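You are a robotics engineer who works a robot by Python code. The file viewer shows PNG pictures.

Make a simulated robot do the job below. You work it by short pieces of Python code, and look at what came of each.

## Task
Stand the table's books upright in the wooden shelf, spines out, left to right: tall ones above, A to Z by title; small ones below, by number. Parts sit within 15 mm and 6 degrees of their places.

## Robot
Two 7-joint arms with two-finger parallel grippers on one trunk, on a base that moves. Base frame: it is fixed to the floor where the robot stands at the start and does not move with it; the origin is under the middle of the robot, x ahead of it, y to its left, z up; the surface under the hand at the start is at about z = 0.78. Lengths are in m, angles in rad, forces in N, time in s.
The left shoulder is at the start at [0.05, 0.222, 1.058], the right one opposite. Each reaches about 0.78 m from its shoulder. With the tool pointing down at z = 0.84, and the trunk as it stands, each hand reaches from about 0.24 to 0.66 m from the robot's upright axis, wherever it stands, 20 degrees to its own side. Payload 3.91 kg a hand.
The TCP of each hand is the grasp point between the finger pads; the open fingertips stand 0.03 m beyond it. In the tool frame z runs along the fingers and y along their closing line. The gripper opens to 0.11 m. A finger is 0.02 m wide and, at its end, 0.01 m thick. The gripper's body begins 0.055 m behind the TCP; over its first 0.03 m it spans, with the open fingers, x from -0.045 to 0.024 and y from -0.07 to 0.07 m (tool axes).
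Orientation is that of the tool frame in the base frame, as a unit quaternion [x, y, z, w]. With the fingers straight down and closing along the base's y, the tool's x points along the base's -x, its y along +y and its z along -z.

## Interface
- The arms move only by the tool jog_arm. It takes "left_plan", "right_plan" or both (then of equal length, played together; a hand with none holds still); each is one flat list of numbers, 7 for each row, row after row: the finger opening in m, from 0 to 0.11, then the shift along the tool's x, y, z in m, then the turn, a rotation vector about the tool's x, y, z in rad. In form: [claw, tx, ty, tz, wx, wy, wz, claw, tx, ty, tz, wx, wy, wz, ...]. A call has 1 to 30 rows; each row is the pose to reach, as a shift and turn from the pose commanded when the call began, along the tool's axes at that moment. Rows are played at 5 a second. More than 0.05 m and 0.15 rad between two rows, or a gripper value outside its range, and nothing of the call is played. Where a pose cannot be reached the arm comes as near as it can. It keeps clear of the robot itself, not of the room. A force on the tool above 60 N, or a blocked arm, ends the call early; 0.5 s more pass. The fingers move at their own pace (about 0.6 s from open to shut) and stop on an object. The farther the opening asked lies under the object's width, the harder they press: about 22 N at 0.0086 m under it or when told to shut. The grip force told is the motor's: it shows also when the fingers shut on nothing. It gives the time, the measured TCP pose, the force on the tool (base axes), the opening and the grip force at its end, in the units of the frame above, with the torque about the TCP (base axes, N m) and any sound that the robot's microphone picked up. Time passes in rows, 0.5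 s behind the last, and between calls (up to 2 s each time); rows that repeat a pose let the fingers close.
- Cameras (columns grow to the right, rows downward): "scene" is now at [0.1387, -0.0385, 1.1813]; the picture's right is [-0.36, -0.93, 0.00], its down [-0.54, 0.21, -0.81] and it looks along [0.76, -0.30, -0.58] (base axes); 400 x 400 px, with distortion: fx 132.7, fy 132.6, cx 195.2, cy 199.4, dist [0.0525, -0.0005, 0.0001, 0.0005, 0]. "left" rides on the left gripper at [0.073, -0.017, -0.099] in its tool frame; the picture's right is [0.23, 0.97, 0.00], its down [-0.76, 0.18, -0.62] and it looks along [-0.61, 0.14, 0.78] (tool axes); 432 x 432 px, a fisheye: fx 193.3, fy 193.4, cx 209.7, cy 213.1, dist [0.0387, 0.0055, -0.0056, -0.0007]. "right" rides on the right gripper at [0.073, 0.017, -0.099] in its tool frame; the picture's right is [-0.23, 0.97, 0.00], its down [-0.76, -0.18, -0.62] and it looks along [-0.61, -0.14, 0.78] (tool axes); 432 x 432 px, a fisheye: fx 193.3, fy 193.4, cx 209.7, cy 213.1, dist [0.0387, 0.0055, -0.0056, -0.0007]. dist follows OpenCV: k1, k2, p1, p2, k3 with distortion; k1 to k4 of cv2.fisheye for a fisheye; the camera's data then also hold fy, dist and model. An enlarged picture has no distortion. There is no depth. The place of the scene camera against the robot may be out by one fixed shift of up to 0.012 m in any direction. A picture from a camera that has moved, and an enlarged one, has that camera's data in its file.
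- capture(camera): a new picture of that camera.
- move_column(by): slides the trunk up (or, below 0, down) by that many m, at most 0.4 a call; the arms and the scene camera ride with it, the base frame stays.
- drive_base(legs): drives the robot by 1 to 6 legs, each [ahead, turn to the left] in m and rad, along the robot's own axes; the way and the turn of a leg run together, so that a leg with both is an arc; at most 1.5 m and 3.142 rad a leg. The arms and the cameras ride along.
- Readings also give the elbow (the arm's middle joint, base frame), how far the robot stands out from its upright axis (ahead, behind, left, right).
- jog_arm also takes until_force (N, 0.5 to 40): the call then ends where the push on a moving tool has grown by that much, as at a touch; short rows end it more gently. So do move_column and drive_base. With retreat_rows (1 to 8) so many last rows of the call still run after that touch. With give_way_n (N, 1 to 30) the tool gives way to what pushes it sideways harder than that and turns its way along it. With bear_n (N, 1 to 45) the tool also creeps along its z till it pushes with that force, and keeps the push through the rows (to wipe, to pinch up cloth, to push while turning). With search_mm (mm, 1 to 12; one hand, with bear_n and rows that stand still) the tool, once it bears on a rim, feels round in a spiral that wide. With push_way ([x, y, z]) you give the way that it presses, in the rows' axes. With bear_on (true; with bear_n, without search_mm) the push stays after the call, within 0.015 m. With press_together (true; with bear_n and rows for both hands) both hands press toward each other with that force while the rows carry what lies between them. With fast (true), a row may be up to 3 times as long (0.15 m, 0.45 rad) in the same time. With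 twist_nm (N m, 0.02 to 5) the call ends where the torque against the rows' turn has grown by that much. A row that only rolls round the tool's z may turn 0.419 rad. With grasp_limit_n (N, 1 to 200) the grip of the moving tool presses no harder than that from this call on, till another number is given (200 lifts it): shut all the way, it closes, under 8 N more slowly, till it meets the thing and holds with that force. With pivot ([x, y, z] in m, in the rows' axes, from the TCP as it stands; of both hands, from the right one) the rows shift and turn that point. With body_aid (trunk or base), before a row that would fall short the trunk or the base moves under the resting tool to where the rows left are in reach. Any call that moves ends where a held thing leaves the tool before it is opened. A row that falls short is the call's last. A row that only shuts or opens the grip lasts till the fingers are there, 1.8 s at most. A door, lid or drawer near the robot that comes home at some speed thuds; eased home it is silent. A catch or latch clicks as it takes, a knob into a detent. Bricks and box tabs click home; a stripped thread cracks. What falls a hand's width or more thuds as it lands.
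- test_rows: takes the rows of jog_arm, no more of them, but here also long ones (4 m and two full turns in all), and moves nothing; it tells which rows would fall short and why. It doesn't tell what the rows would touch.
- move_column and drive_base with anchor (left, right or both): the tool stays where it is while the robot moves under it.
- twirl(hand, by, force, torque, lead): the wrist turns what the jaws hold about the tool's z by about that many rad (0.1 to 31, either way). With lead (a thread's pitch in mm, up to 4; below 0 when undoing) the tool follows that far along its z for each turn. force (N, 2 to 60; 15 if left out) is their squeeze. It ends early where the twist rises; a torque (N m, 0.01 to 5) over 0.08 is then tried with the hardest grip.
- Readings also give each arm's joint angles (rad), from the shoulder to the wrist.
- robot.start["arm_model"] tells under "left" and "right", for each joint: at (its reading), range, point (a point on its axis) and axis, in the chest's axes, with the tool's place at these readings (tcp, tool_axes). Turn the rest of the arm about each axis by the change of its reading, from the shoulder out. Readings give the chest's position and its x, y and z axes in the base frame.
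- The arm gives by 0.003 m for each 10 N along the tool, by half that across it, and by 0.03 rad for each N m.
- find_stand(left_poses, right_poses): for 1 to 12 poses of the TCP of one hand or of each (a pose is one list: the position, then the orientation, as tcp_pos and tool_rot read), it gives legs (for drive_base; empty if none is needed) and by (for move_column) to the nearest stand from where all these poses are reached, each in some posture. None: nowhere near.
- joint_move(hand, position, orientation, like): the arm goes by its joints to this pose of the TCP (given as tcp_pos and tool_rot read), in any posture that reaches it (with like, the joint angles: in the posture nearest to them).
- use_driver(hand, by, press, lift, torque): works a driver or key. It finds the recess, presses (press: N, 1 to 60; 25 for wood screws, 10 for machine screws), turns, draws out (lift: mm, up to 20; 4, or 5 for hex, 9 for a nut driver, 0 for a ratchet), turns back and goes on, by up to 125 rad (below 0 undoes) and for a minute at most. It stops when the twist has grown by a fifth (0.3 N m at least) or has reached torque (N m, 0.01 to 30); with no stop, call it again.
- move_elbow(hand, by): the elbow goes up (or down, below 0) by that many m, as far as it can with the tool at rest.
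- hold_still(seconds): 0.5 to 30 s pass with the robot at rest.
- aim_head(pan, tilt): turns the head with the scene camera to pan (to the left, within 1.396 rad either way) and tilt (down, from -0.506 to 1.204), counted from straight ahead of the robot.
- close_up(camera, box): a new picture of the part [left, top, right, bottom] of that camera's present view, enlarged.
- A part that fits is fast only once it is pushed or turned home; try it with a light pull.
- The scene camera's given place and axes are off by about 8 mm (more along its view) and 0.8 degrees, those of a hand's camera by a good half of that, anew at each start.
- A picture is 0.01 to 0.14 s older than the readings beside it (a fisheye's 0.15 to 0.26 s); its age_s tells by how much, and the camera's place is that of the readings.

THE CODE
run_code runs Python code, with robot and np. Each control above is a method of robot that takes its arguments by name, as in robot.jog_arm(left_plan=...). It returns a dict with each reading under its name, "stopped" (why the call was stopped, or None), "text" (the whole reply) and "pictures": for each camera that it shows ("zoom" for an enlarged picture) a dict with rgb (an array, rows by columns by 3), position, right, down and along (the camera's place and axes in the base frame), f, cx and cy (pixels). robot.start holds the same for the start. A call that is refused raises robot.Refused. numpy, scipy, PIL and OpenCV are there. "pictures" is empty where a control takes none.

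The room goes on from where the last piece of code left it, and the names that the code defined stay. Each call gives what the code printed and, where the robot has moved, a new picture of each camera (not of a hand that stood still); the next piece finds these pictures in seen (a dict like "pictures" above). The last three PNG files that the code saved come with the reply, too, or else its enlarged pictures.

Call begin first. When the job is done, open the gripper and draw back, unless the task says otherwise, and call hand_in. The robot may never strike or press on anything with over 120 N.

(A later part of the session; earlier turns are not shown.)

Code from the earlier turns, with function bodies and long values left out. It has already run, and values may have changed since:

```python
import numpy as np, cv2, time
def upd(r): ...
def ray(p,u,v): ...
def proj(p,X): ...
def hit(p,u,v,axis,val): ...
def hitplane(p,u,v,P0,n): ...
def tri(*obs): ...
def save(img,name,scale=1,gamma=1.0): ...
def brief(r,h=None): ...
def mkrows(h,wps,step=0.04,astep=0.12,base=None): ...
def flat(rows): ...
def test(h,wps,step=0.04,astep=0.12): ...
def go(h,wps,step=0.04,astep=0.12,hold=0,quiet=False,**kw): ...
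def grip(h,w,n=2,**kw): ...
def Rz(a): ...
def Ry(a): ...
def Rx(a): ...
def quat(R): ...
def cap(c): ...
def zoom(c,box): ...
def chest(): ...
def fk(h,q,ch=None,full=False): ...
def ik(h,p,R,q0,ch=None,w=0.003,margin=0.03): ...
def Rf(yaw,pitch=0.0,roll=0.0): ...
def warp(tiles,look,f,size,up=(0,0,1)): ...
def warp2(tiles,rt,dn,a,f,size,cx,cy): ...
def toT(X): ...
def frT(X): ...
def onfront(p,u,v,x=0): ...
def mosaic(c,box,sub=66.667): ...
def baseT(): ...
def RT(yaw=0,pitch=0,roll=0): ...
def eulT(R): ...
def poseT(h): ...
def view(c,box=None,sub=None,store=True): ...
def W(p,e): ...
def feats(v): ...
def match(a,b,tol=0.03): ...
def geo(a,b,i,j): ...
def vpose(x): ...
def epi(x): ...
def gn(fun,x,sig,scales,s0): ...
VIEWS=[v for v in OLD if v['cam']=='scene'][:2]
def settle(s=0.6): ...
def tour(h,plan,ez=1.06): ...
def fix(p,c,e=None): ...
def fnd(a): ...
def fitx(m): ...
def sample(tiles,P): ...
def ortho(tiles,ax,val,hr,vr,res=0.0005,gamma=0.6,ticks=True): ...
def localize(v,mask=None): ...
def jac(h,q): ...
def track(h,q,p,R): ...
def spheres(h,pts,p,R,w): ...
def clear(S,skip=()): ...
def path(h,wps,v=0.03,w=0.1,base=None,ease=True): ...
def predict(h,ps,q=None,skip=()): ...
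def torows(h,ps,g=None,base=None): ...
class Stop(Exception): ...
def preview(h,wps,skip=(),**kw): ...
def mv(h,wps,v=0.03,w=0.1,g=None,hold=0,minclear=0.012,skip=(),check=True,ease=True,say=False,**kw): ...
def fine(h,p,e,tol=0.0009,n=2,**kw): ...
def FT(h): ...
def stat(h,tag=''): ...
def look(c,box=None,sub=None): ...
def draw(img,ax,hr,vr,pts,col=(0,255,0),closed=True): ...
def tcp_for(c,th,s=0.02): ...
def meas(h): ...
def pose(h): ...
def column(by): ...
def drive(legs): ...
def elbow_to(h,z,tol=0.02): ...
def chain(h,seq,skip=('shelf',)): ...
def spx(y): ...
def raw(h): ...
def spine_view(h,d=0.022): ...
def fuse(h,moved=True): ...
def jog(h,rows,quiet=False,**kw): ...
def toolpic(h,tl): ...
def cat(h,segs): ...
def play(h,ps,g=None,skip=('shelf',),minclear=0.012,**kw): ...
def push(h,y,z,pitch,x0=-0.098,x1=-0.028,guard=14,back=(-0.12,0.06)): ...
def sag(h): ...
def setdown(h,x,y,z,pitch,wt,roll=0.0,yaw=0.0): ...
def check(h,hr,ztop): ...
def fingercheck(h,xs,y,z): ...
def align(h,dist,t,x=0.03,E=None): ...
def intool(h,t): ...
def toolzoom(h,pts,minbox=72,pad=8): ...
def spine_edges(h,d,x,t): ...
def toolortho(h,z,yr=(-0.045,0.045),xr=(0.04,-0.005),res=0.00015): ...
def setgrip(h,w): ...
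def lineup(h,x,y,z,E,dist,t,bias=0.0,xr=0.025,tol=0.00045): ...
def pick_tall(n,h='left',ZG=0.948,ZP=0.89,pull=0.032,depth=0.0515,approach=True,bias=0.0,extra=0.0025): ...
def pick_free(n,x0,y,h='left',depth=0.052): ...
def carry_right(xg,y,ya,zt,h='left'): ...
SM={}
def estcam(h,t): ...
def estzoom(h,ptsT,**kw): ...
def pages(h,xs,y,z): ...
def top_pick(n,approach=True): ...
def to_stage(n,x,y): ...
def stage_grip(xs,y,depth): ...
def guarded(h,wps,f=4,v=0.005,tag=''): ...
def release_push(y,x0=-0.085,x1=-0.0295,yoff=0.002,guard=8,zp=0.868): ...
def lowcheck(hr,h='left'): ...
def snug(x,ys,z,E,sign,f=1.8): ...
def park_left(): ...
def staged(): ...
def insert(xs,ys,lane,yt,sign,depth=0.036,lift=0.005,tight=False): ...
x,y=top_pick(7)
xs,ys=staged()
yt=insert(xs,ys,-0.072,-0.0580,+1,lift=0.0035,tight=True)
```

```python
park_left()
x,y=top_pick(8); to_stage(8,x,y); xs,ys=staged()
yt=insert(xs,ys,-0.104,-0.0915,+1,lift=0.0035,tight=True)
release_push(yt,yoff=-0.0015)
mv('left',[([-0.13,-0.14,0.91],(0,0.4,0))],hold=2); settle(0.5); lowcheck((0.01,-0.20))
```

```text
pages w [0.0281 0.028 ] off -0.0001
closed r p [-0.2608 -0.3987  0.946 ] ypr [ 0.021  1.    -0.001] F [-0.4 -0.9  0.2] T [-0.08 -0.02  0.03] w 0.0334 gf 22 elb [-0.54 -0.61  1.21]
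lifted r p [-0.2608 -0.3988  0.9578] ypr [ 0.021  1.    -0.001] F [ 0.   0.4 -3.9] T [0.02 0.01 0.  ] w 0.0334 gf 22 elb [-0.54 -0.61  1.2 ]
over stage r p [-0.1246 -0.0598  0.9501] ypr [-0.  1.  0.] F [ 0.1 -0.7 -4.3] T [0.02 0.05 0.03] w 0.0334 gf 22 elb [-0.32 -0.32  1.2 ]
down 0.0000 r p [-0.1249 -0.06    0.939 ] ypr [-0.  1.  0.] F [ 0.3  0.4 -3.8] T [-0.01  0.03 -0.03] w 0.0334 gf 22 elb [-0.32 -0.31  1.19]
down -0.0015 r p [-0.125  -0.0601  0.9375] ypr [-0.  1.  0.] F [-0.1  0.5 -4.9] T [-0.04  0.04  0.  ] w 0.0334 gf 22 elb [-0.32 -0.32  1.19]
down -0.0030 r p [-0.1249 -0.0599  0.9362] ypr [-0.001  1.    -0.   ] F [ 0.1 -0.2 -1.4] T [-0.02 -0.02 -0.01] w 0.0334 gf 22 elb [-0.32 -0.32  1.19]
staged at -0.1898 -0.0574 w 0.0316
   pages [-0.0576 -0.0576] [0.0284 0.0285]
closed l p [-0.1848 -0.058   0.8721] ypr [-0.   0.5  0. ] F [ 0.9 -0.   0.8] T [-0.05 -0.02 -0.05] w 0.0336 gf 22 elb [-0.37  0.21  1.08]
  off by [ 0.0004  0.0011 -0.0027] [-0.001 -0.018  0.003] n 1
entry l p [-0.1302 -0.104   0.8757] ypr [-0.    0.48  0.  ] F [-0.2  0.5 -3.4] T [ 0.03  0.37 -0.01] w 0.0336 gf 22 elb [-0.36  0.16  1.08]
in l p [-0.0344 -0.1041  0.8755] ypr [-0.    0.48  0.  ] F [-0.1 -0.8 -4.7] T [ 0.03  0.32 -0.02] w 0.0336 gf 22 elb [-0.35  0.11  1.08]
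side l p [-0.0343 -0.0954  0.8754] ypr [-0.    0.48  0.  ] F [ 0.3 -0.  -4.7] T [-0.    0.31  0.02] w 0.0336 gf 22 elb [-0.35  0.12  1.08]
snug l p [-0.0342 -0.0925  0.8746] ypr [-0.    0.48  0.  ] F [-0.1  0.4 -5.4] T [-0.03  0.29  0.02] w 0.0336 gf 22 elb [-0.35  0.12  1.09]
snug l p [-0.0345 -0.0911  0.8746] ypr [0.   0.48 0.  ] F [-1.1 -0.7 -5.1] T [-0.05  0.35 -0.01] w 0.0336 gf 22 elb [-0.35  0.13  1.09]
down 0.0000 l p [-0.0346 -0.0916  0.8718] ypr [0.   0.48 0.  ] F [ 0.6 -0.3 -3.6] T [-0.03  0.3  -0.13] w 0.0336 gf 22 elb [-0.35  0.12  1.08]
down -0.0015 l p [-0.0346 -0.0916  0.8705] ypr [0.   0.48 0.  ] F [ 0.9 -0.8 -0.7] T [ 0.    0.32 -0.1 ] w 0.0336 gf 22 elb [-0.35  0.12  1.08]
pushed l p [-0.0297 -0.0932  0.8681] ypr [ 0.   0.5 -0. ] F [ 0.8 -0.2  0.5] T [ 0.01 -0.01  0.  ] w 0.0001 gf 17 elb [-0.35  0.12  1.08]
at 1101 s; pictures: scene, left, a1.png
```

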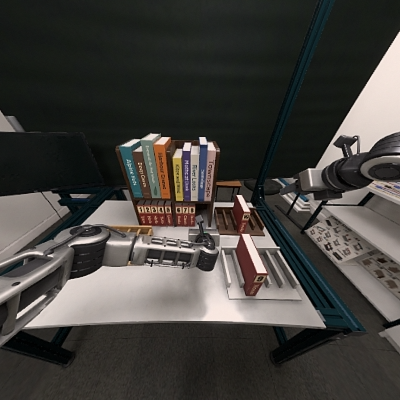

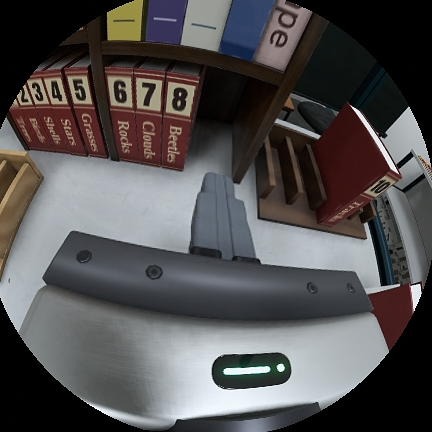

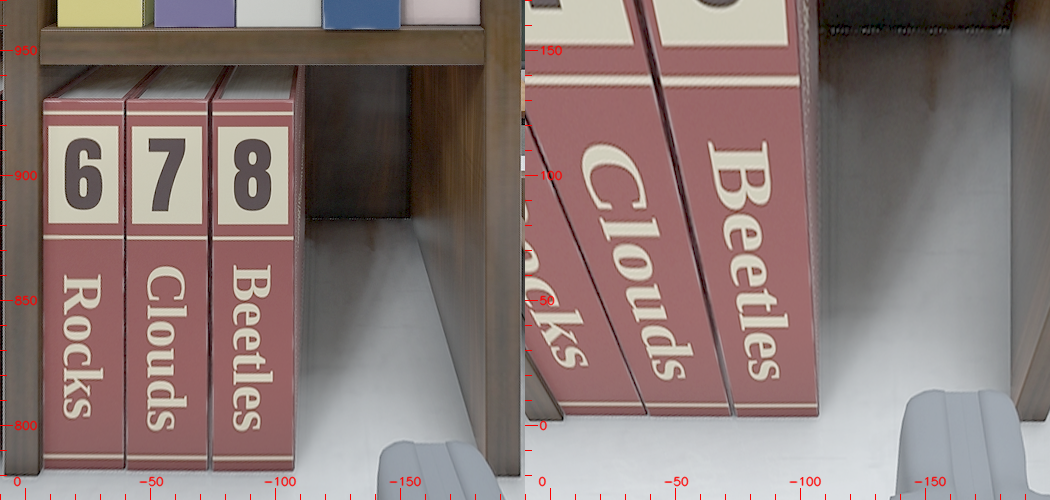

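```python
park_left()
x,y=top_pick(9); to_stage(9,x,y); xs,ys=staged()
yt=insert(xs,ys,-0.138,-0.1250,+1,lift=0.0035,tight=True)
release_push(yt,yoff=-0.0015)
mv('left',[([-0.13,-0.165,0.91],(0,0.4,0))],hold=2); settle(0.5); lowcheck((0.0,-0.21))
```

```text
pages w [0.0281 0.0281] off 0.0006
   pages w [0.0281 0.0281] off -0.0004
closed r p [-0.2629 -0.3034  0.946 ] ypr [ 0.022  1.    -0.001] F [-0.4  0.2  1.1] T [-0.03 -0.01 -0.01] w 0.0333 gf 22 elb [-0.44 -0.56  1.21]
lifted r p [-0.2632 -0.3035  0.9582] ypr [0.023 1.    0.   ] F [ 0.6 -0.2 -4.6] T [-0.    0.05  0.03] w 0.0333 gf 22 elb [-0.44 -0.57  1.22]
over stage r p [-0.125  -0.06    0.9497] ypr [-0.  1.  0.] F [ 0.  -0.2 -4.8] T [ 0.    0.07 -0.01] w 0.0333 gf 22 elb [-0.32 -0.31  1.21]
down 0.0000 r p [-0.1249 -0.0601  0.9389] ypr [-0.  1.  0.] F [-0.1 -0.1 -4.7] T [ 0.03  0.06 -0.01] w 0.0333 gf 22 elb [-0.32 -0.31  1.21]
down -0.0015 r p [-0.1251 -0.06    0.9376] ypr [-0.  1.  0.] F [-0.3  0.8 -2.6] T [-0.01 -0.01  0.  ] w 0.0333 gf 22 elb [-0.32 -0.31  1.21]
down -0.0030 r p [-0.1251 -0.06    0.9364] ypr [-0.001  1.    -0.   ] F [0.1 0.4 2.8] T [-0.03  0.01 -0.02] w 0.0333 gf 23 elb [-0.32 -0.31  1.21]
staged at -0.1882 -0.0585 w 0.0318
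   pages [-0.0575 -0.0577] [0.0284 0.0285]
closed l p [-0.1832 -0.058   0.872 ] ypr [ 0.   0.5 -0. ] F [-0.1 -0.   0.1] T [ 0.01 -0.04 -0.07] w 0.0333 gf 22 elb [-0.37  0.21  1.08]
entry l p [-0.1302 -0.1379  0.8755] ypr [ 0.001  0.48  -0.   ] F [ 0.7  0.5 -4.6] T [ 0.02  0.34 -0.03] w 0.0333 gf 22 elb [-0.35  0.13  1.08]
in l p [-0.0345 -0.1381  0.8756] ypr [-0.001  0.48  -0.   ] F [ 0.2  0.6 -5.1] T [-0.03  0.33  0.  ] w 0.0333 gf 21 elb [-0.35  0.08  1.08]
side l p [-0.0345 -0.1289  0.8758] ypr [-0.     0.479  0.   ] F [ 0.3 -0.  -4.3] T [-0.02  0.29  0.  ] w 0.0333 gf 22 elb [-0.35  0.09  1.09]
snug l p [-0.0348 -0.1259  0.8746] ypr [-0.001  0.48  -0.   ] F [-1.8 -1.4 -4.8] T [ 0.02  0.3  -0.05] w 0.0333 gf 22 elb [-0.35  0.09  1.09]
snug l p [-0.0345 -0.1245  0.8745] ypr [-0.     0.479  0.   ] F [ 0.9 -1.5 -4.9] T [ 0.02  0.31 -0.1 ] w 0.0333 gf 22 elb [-0.35  0.09  1.09]
down 0.0000 l p [-0.0345 -0.125   0.872 ] ypr [-0.     0.479  0.   ] F [-0.2 -0.8 -4. ] T [-0.    0.31 -0.11] w 0.0333 gf 22 elb [-0.35  0.09  1.08]
down -0.0015 l p [-0.0345 -0.1253  0.8707] ypr [-0.    0.48 -0.  ] F [ 2.  -0.9  1. ] T [ 0.01  0.23 -0.11] w 0.0333 gf 22 elb [-0.35  0.09  1.09]
pushed l p [-0.0294 -0.1266  0.8681] ypr [-0.   0.5 -0. ] F [-1.9  0.5  0.2] T [-0.    0.01  0.01] w 0.0000 gf 17 elb [-0.35  0.08  1.08]
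at 1166 s; pictures: scene, left, a1.png
```

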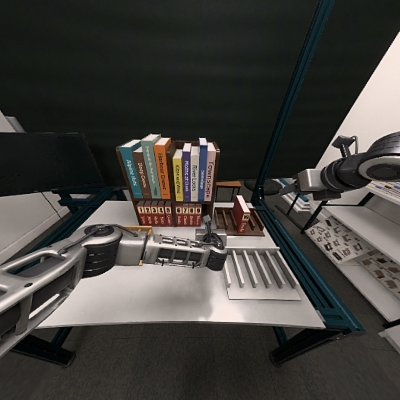

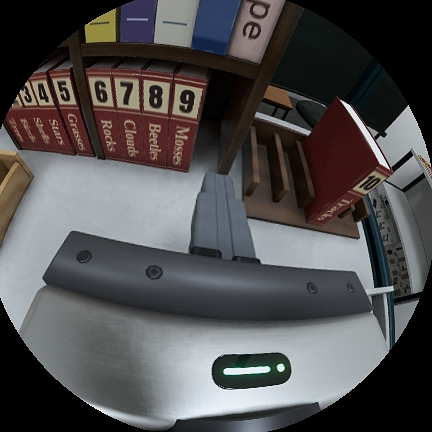

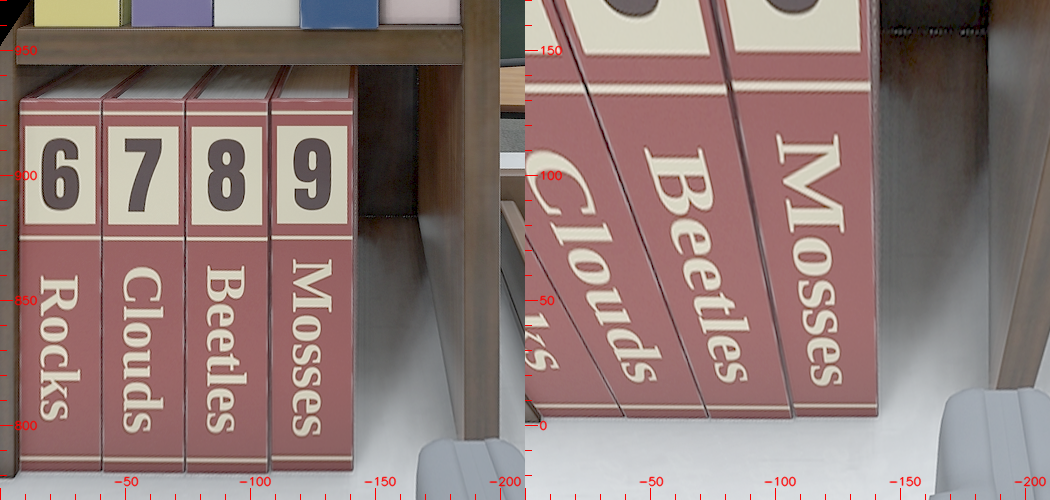

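```python
mv('left',[([-0.16,-0.05,0.96],(0,0.45,0))],skip=('shelf',)); park_left()
x,y=top_pick(10); to_stage(10,x,y); xs,ys=staged()
yt=insert(xs,ys,-0.1640,-0.1625,0,lift=0.0035,tight=True)
release_push(yt,yoff=0.0)
mv('left',[([-0.15,-0.12,0.91],(0,0.4,0))],hold=2); settle(0.5); lowcheck((0.0,-0.21))
```

```text
pages w [0.0281 0.028 ] off -0.0004
closed r p [-0.005  -0.3519  0.9462] ypr [-0.007  1.001  0.   ] F [ 1.  -0.5  0.2] T [ 0.    0.   -0.01] w 0.0334 gf 22 elb [-0.36 -0.46  1.2 ]
lifted r p [-0.0049 -0.3518  0.9581] ypr [-0.007  1.001  0.   ] F [-0.2 -0.8 -4.2] T [-0.02  0.14 -0.01] w 0.0334 gf 22 elb [-0.36 -0.46  1.21]
over stage r p [-0.145  -0.06    0.9499] ypr [ 0.  1. -0.] F [-0.3  0.1 -4.8] T [0.02 0.13 0.  ] w 0.0334 gf 22 elb [-0.32 -0.31  1.23]
down 0.0000 r p [-0.1449 -0.0598  0.9391] ypr [0.001 1.    0.   ] F [ 0.5 -0.8 -2.4] T [0.02 0.05 0.  ] w 0.0334 gf 22 elb [-0.32 -0.31  1.22]
staged at -0.1892 -0.0595 w 0.0318
   pages [-0.0596 -0.0595] [0.0289 0.0288]
closed l p [-0.1844 -0.0603  0.872 ] ypr [0.001 0.5   0.   ] F [-0.3 -0.6 -0.2] T [-0.   -0.22  0.05] w 0.0335 gf 22 elb [-0.36  0.2   1.09]
entry l p [-0.13   -0.1643  0.8755] ypr [0.    0.48  0.001] F [-0.  -0.4 -4.9] T [-0.01  0.33 -0.01] w 0.0335 gf 22 elb [-0.35  0.1   1.08]
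in l p [-0.0344 -0.1639  0.8754] ypr [0.    0.48  0.001] F [-0.4  0.4 -4.7] T [ 0.01  0.3  -0.01] w 0.0335 gf 22 elb [-0.36  0.05  1.08]
down 0.0000 l p [-0.0344 -0.1625  0.8719] ypr [0.    0.48  0.001] F [-0.4 -0.3 -5.5] T [0.04 0.34 0.  ] w 0.0335 gf 22 elb [-0.36  0.05  1.08]
down -0.0015 l p [-0.0344 -0.1624  0.8705] ypr [0.   0.48 0.  ] F [ 0.4 -0.2 -3.1] T [-0.09  0.34 -0.02] w 0.0335 gf 22 elb [-0.36  0.05  1.08]
down -0.0030 l p [-0.0344 -0.1624  0.8692] ypr [0.    0.479 0.   ] F [ 0.9 -0.2  3.1] T [ 0.    0.23 -0.04] w 0.0335 gf 22 elb [-0.36  0.05  1.08]
pushed l p [-0.0296 -0.1626  0.8678] ypr [0.  0.5 0. ] F [-0.3  0.1  0.1] T [0.01 0.01 0.02] w 0.0000 gf 17 elb [-0.36  0.04  1.08]
at 1226 s; pictures: scene, left, a1.png
```

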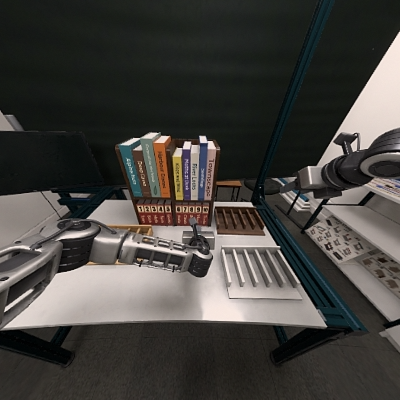

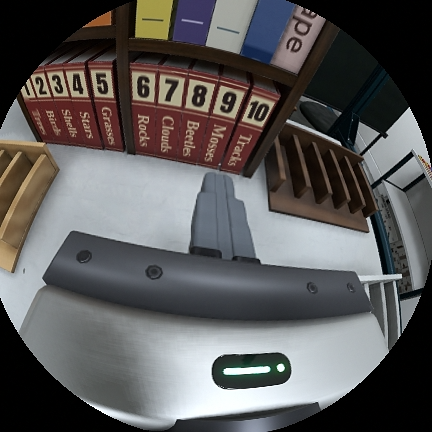

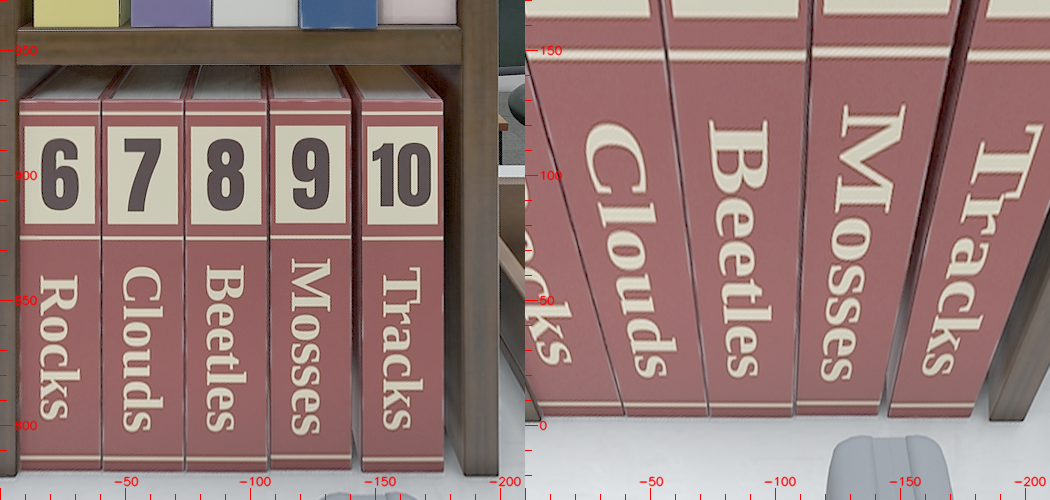

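```python
h='left'
seq=[([-0.2,-0.05,1.0],(0,0.4,0)),([-0.17,0.0,1.27],(0,0.35,0)),([-0.05,-0.10,1.32],(0,0.35,0))]
chain(h,seq,skip=())
mv(h,seq,g=0.11,hold=3,v=0.035); settle(0.6)
tl=look(h,[110,60,330,270],sub=110)
a=ortho(tl,'z',1.2215,(0.01,-0.21),(0.19,-0.03),0.0004)
mv(h,[([-0.05,0.08,1.32],(0,0.35,0))],hold=3); settle(0.6)
tl=look(h,[110,60,330,270],sub=110)
b=ortho(tl,'z',1.2315,(0.21,-0.01),(0.19,-0.03),0.0004)
save(np.hstack([b,a]),'a1.png')
```

```text
[-0.2  -0.05  1.  ] {'q': array([ 1.35,  0.42, -1.84,  2.09,  0.07, -1.63, -1.33]), 'elb': array([-0.35 ,  0.231,  1.137]), 'clear': (0.0906, 'body', 'rackF'), 'err': 0.0002, 'jm': (0.37, 6)}
[-0.17  0.    1.27] {'q': array([ 1.84,  0.61, -1.37,  2.09,  0.72, -1.6 , -1.76]), 'elb': array([-0.378,  0.281,  1.274]), 'clear': (0.2051, 'body', 'rackF'), 'err': 0.0, 'jm': (0.31, 4)}
[-0.05 -0.1   1.32] {'q': array([ 1.89,  0.15, -1.4 ,  1.31,  0.7 , -1.36, -1.97]), 'elb': array([-0.341,  0.152,  1.299]), 'clear': (0.1334, 'body', 'shelf'), 'err': 0.0, 'jm': (0.42, 6)}
at 1234 s; pictures: scene, left, a1.png
```

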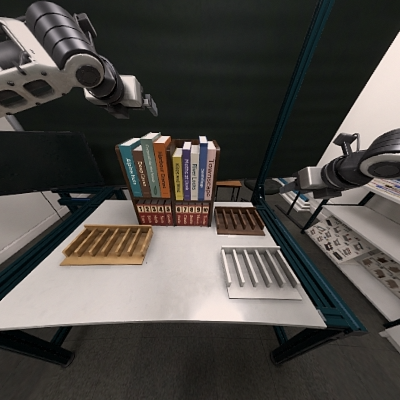

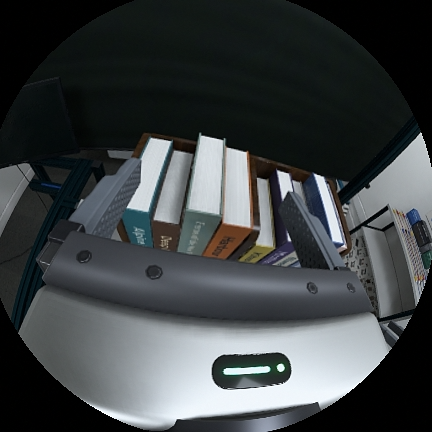

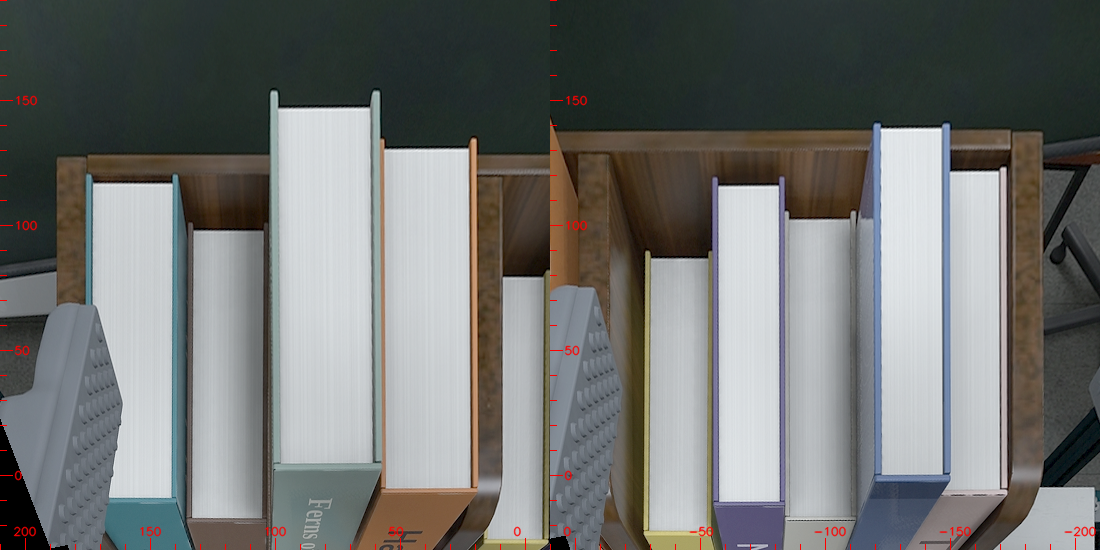

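```python
E=(0,0.2,0); yS=-0.1365
mv(h,[([-0.13,0.05,1.31],(0,0.3,0)),([-0.13,yS,1.07],E),([-0.045,yS,1.06],E)],g=0.0,hold=2,skip=('shelf',)); fine(h,[-0.045,yS,1.06],E); stat(h)
for xx,zz in ((-0.034,1.06),(-0.031,1.0605),(-0.028,1.0613),(-0.0255,1.062)):
    r=mv(h,[([xx,yS,zz],E)],v=0.002,until_force=6,skip=('shelf',),hold=2); stat(h)
    if r['stopped'] or FT(h)[0][0]<-5: break
mv(h,[([-0.05,yS,1.062],E),([-0.13,-0.10,1.09],E)],skip=('shelf',),hold=3,v=0.015); settle(0.5)
ts=look('scene',[110,120,235,240])
save(np.vstack([ortho(ts,'z',0.9735,(0.21,-0.02),(0.03,-0.02),0.00025),ortho(ts,'z',0.9585,(0.02,-0.21),(0.03,-0.02),0.00025)]),'a1.png')
```

```text
l p [-0.045  -0.1363  1.06  ] ypr [ 0.   0.2 -0. ] F [-0.6  0.2 -0.3] T [0.01 0.02 0.01] w 0.0003 gf 16 elb [-0.33  0.13  1.16]
 l p [-0.0341 -0.1367  1.06  ] ypr [ 0.   0.2 -0. ] F [-0.7 -0.6  0.3] T [-0.    0.01  0.01] w 0.0003 gf 16 elb [-0.33  0.12  1.16]
 l p [-0.0309 -0.1364  1.0605] ypr [-0.   0.2 -0. ] F [ 0.6 -0.3  0. ] T [0.01 0.02 0.  ] w 0.0003 gf 16 elb [-0.32  0.12  1.16]
 l p [-0.0281 -0.1364  1.0614] ypr [ 0.   0.2 -0. ] F [-1.2 -0.2 -0.2] T [ 0.01  0.03 -0.02] w 0.0003 gf 16 elb [-0.32  0.12  1.16]
 l p [-0.0257 -0.1366  1.062 ] ypr [ 0.   0.2 -0. ] F [-0.2  0.8  0.2] T [-0.01  0.02 -0.02] w 0.0003 gf 16 elb [-0.33  0.12  1.16]
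at 1247 s; pictures: scene, left, a1.png
```

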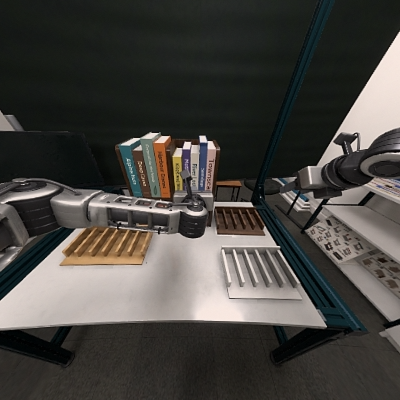

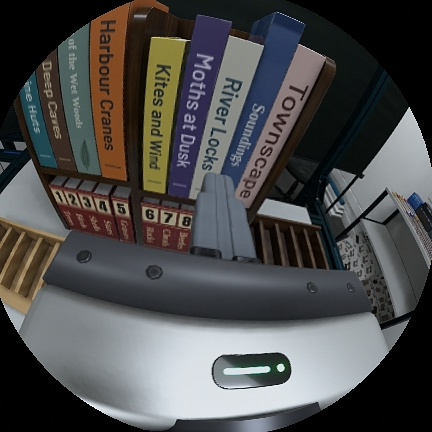

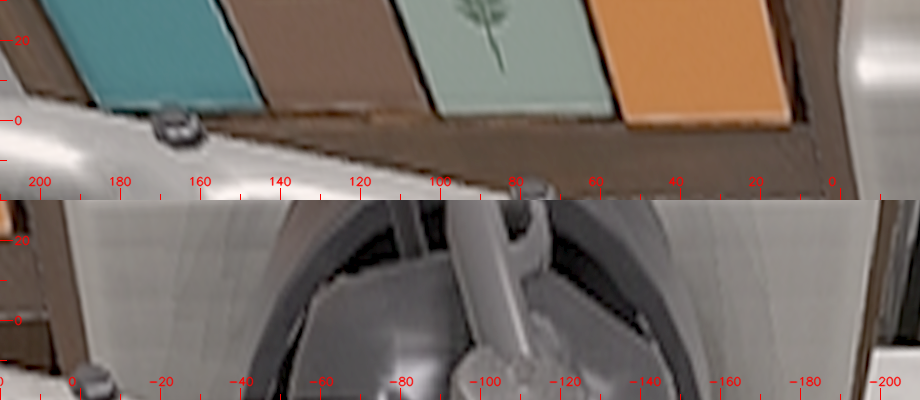

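```python
yH=0.0325
mv(h,[([-0.10,yH,1.07],E),([-0.045,yH,1.05],E)],hold=2,skip=('shelf',)); fine(h,[-0.045,yH,1.05],E)
for xx,zz in ((-0.034,1.05),(-0.031,1.0505),(-0.0283,1.0512)):
    r=mv(h,[([xx,yH,zz],E)],v=0.002,until_force=8,skip=('shelf',),hold=2); stat(h)
    if r['stopped'] or FT(h)[0][0]<-7: break
mv(h,[([-0.06,yH,1.052],E)],skip=('shelf',),v=0.015)
mv(h,[([-0.15,0.12,1.10],E),([-0.18,0.32,1.16],(0,0.3,0))],skip=('shelf',),g=0.11,hold=2)
grip('right',0.11,n=3,quiet=True)
drive([[-0.10,0]]); settle(3); stat('left'); stat('right')
ts=look('scene',[50,120,310,300])
save(ortho(ts,'x',0.003,(0.22,-0.22),(1.26,0.76),0.00045),'a1.png')
save(np.vstack([ortho(ts,'z',0.9735,(0.21,-0.02),(0.03,-0.02),0.00025),ortho(ts,'z',0.9585,(0.02,-0.21),(0.03,-0.02),0.00025),ortho(ts,'z',0.78,(0.21,-0.02),(0.03,-0.02),0.00025),ortho(ts,'z',0.78,(0.02,-0.21),(0.03,-0.02),0.00025)]),'a2.png')
a=ortho(ts,'z',0.78,(0.5,-0.52),(0.16,-0.40),0.001); b=ortho(VIEWS[20]['ft'],'z',0.78,(0.5,-0.52),(0.16,-0.40),0.001)
save(np.vstack([b,a]),'a3.png')
```

```text
l p [-0.0339  0.0326  1.0501] ypr [ 0.   0.2 -0. ] F [ 0.3  0.4 -1. ] T [ 0.05 -0.02  0.01] w 0.0003 gf 16 elb [-0.36  0.27  1.17]
 l p [-0.0311  0.0325  1.0503] ypr [ 0.   0.2 -0. ] F [-0.8  0.8  0.2] T [-0.    0.02  0.  ] w 0.0003 gf 16 elb [-0.36  0.26  1.17]
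 l p [-0.0287  0.0327  1.0511] ypr [ 0.   0.2 -0. ] F [-3.8  0.7  0.3] T [ 0.01  0.02 -0.03] w 0.0003 gf 16 elb [-0.36  0.26  1.17]
base (array([-0.7694, -0.0994]), np.float64(0.009505400245666706))
 l p [-0.2806  0.3179  1.1605] ypr [-0.002  0.301 -0.001] F [-0.6  0.1  1.1] T [-0.    0.01  0.01] w 0.1102 gf 0 elb [-0.73  0.42  1.2 ]
 r p [-0.2705 -0.4207  1.1298] ypr [-0.004  0.8    0.004] F [-0.1  0.1 -0.4] T [-0.02 -0.   -0.02] w 0.1100 gf 0 elb [-0.63 -0.6   1.26]
at 1265 s; pictures: scene, right, left, a1.png, a2.png, a3.png
```

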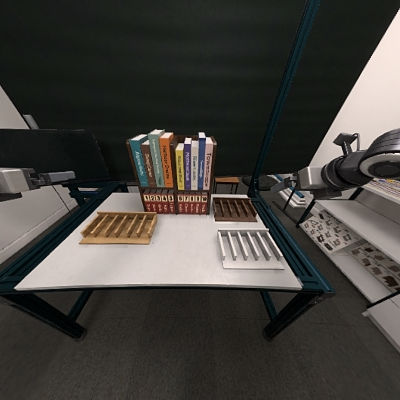

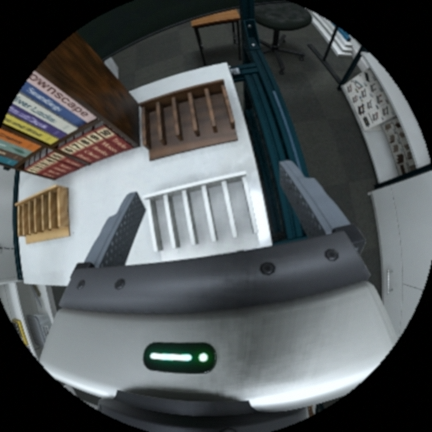

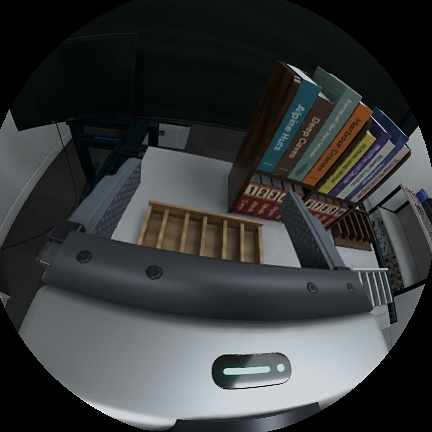

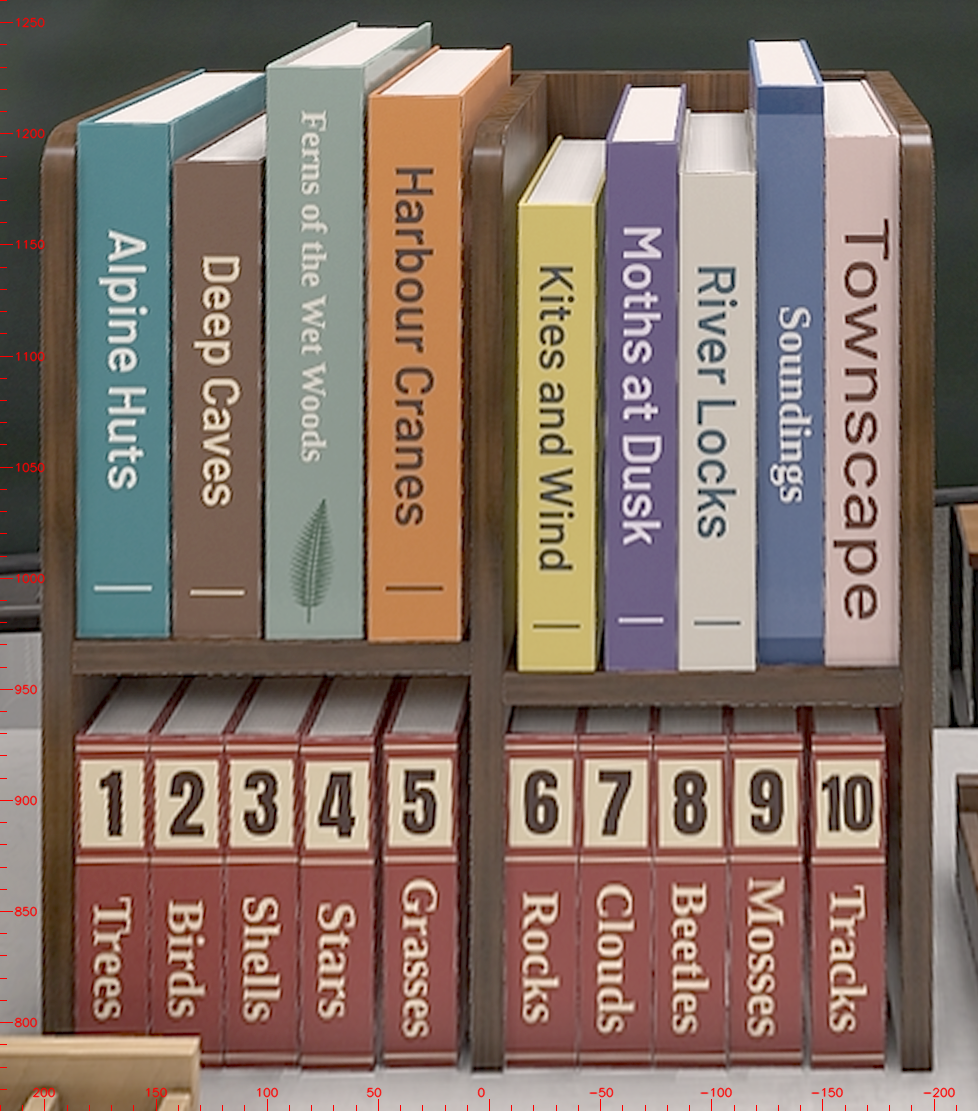

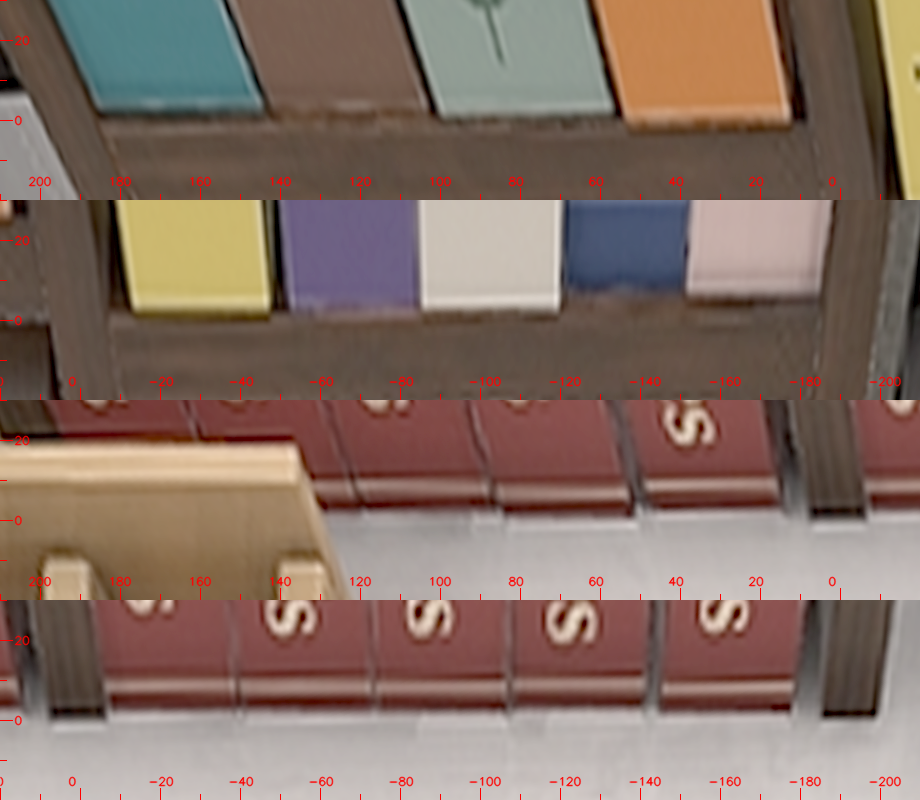

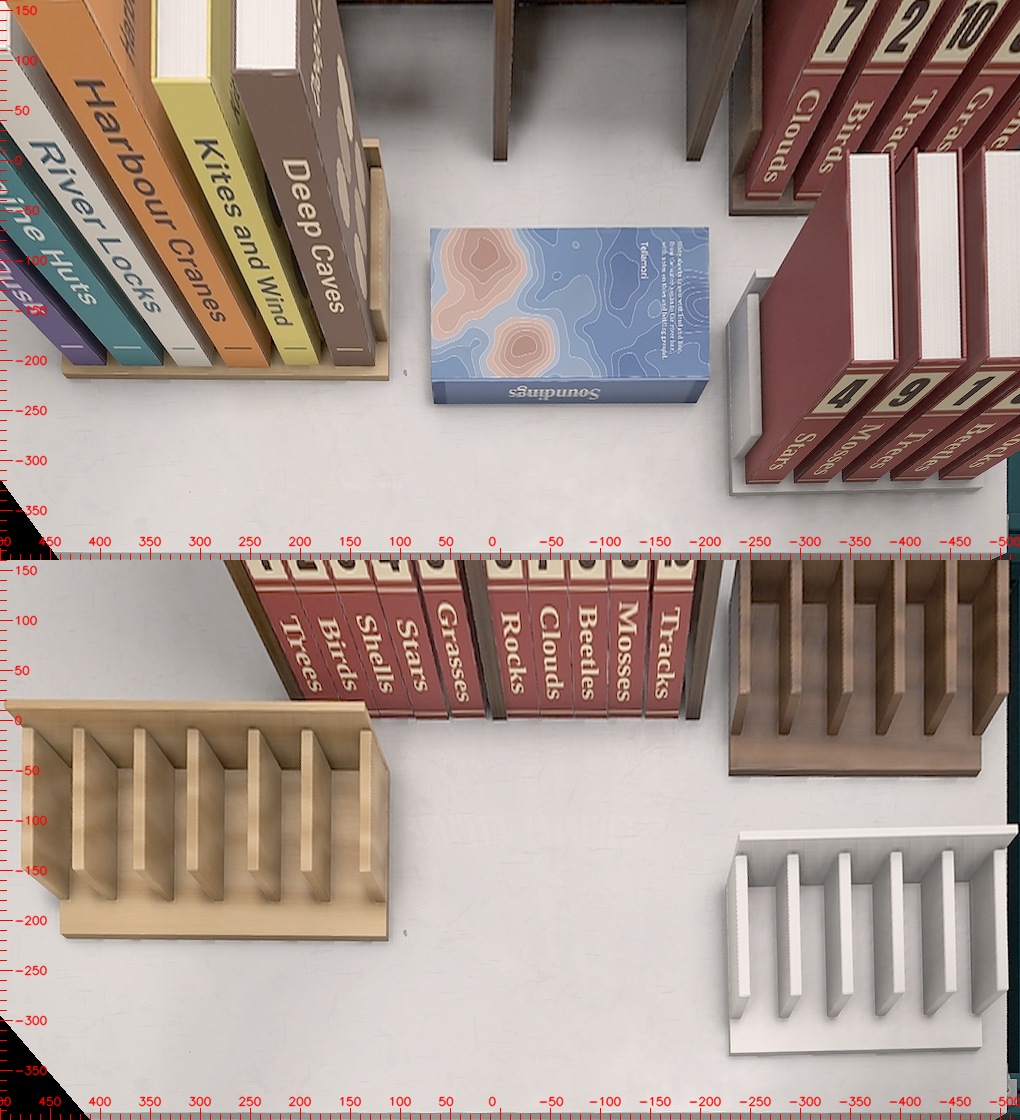

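Request:
hand_in()

```text
Handed in.
```

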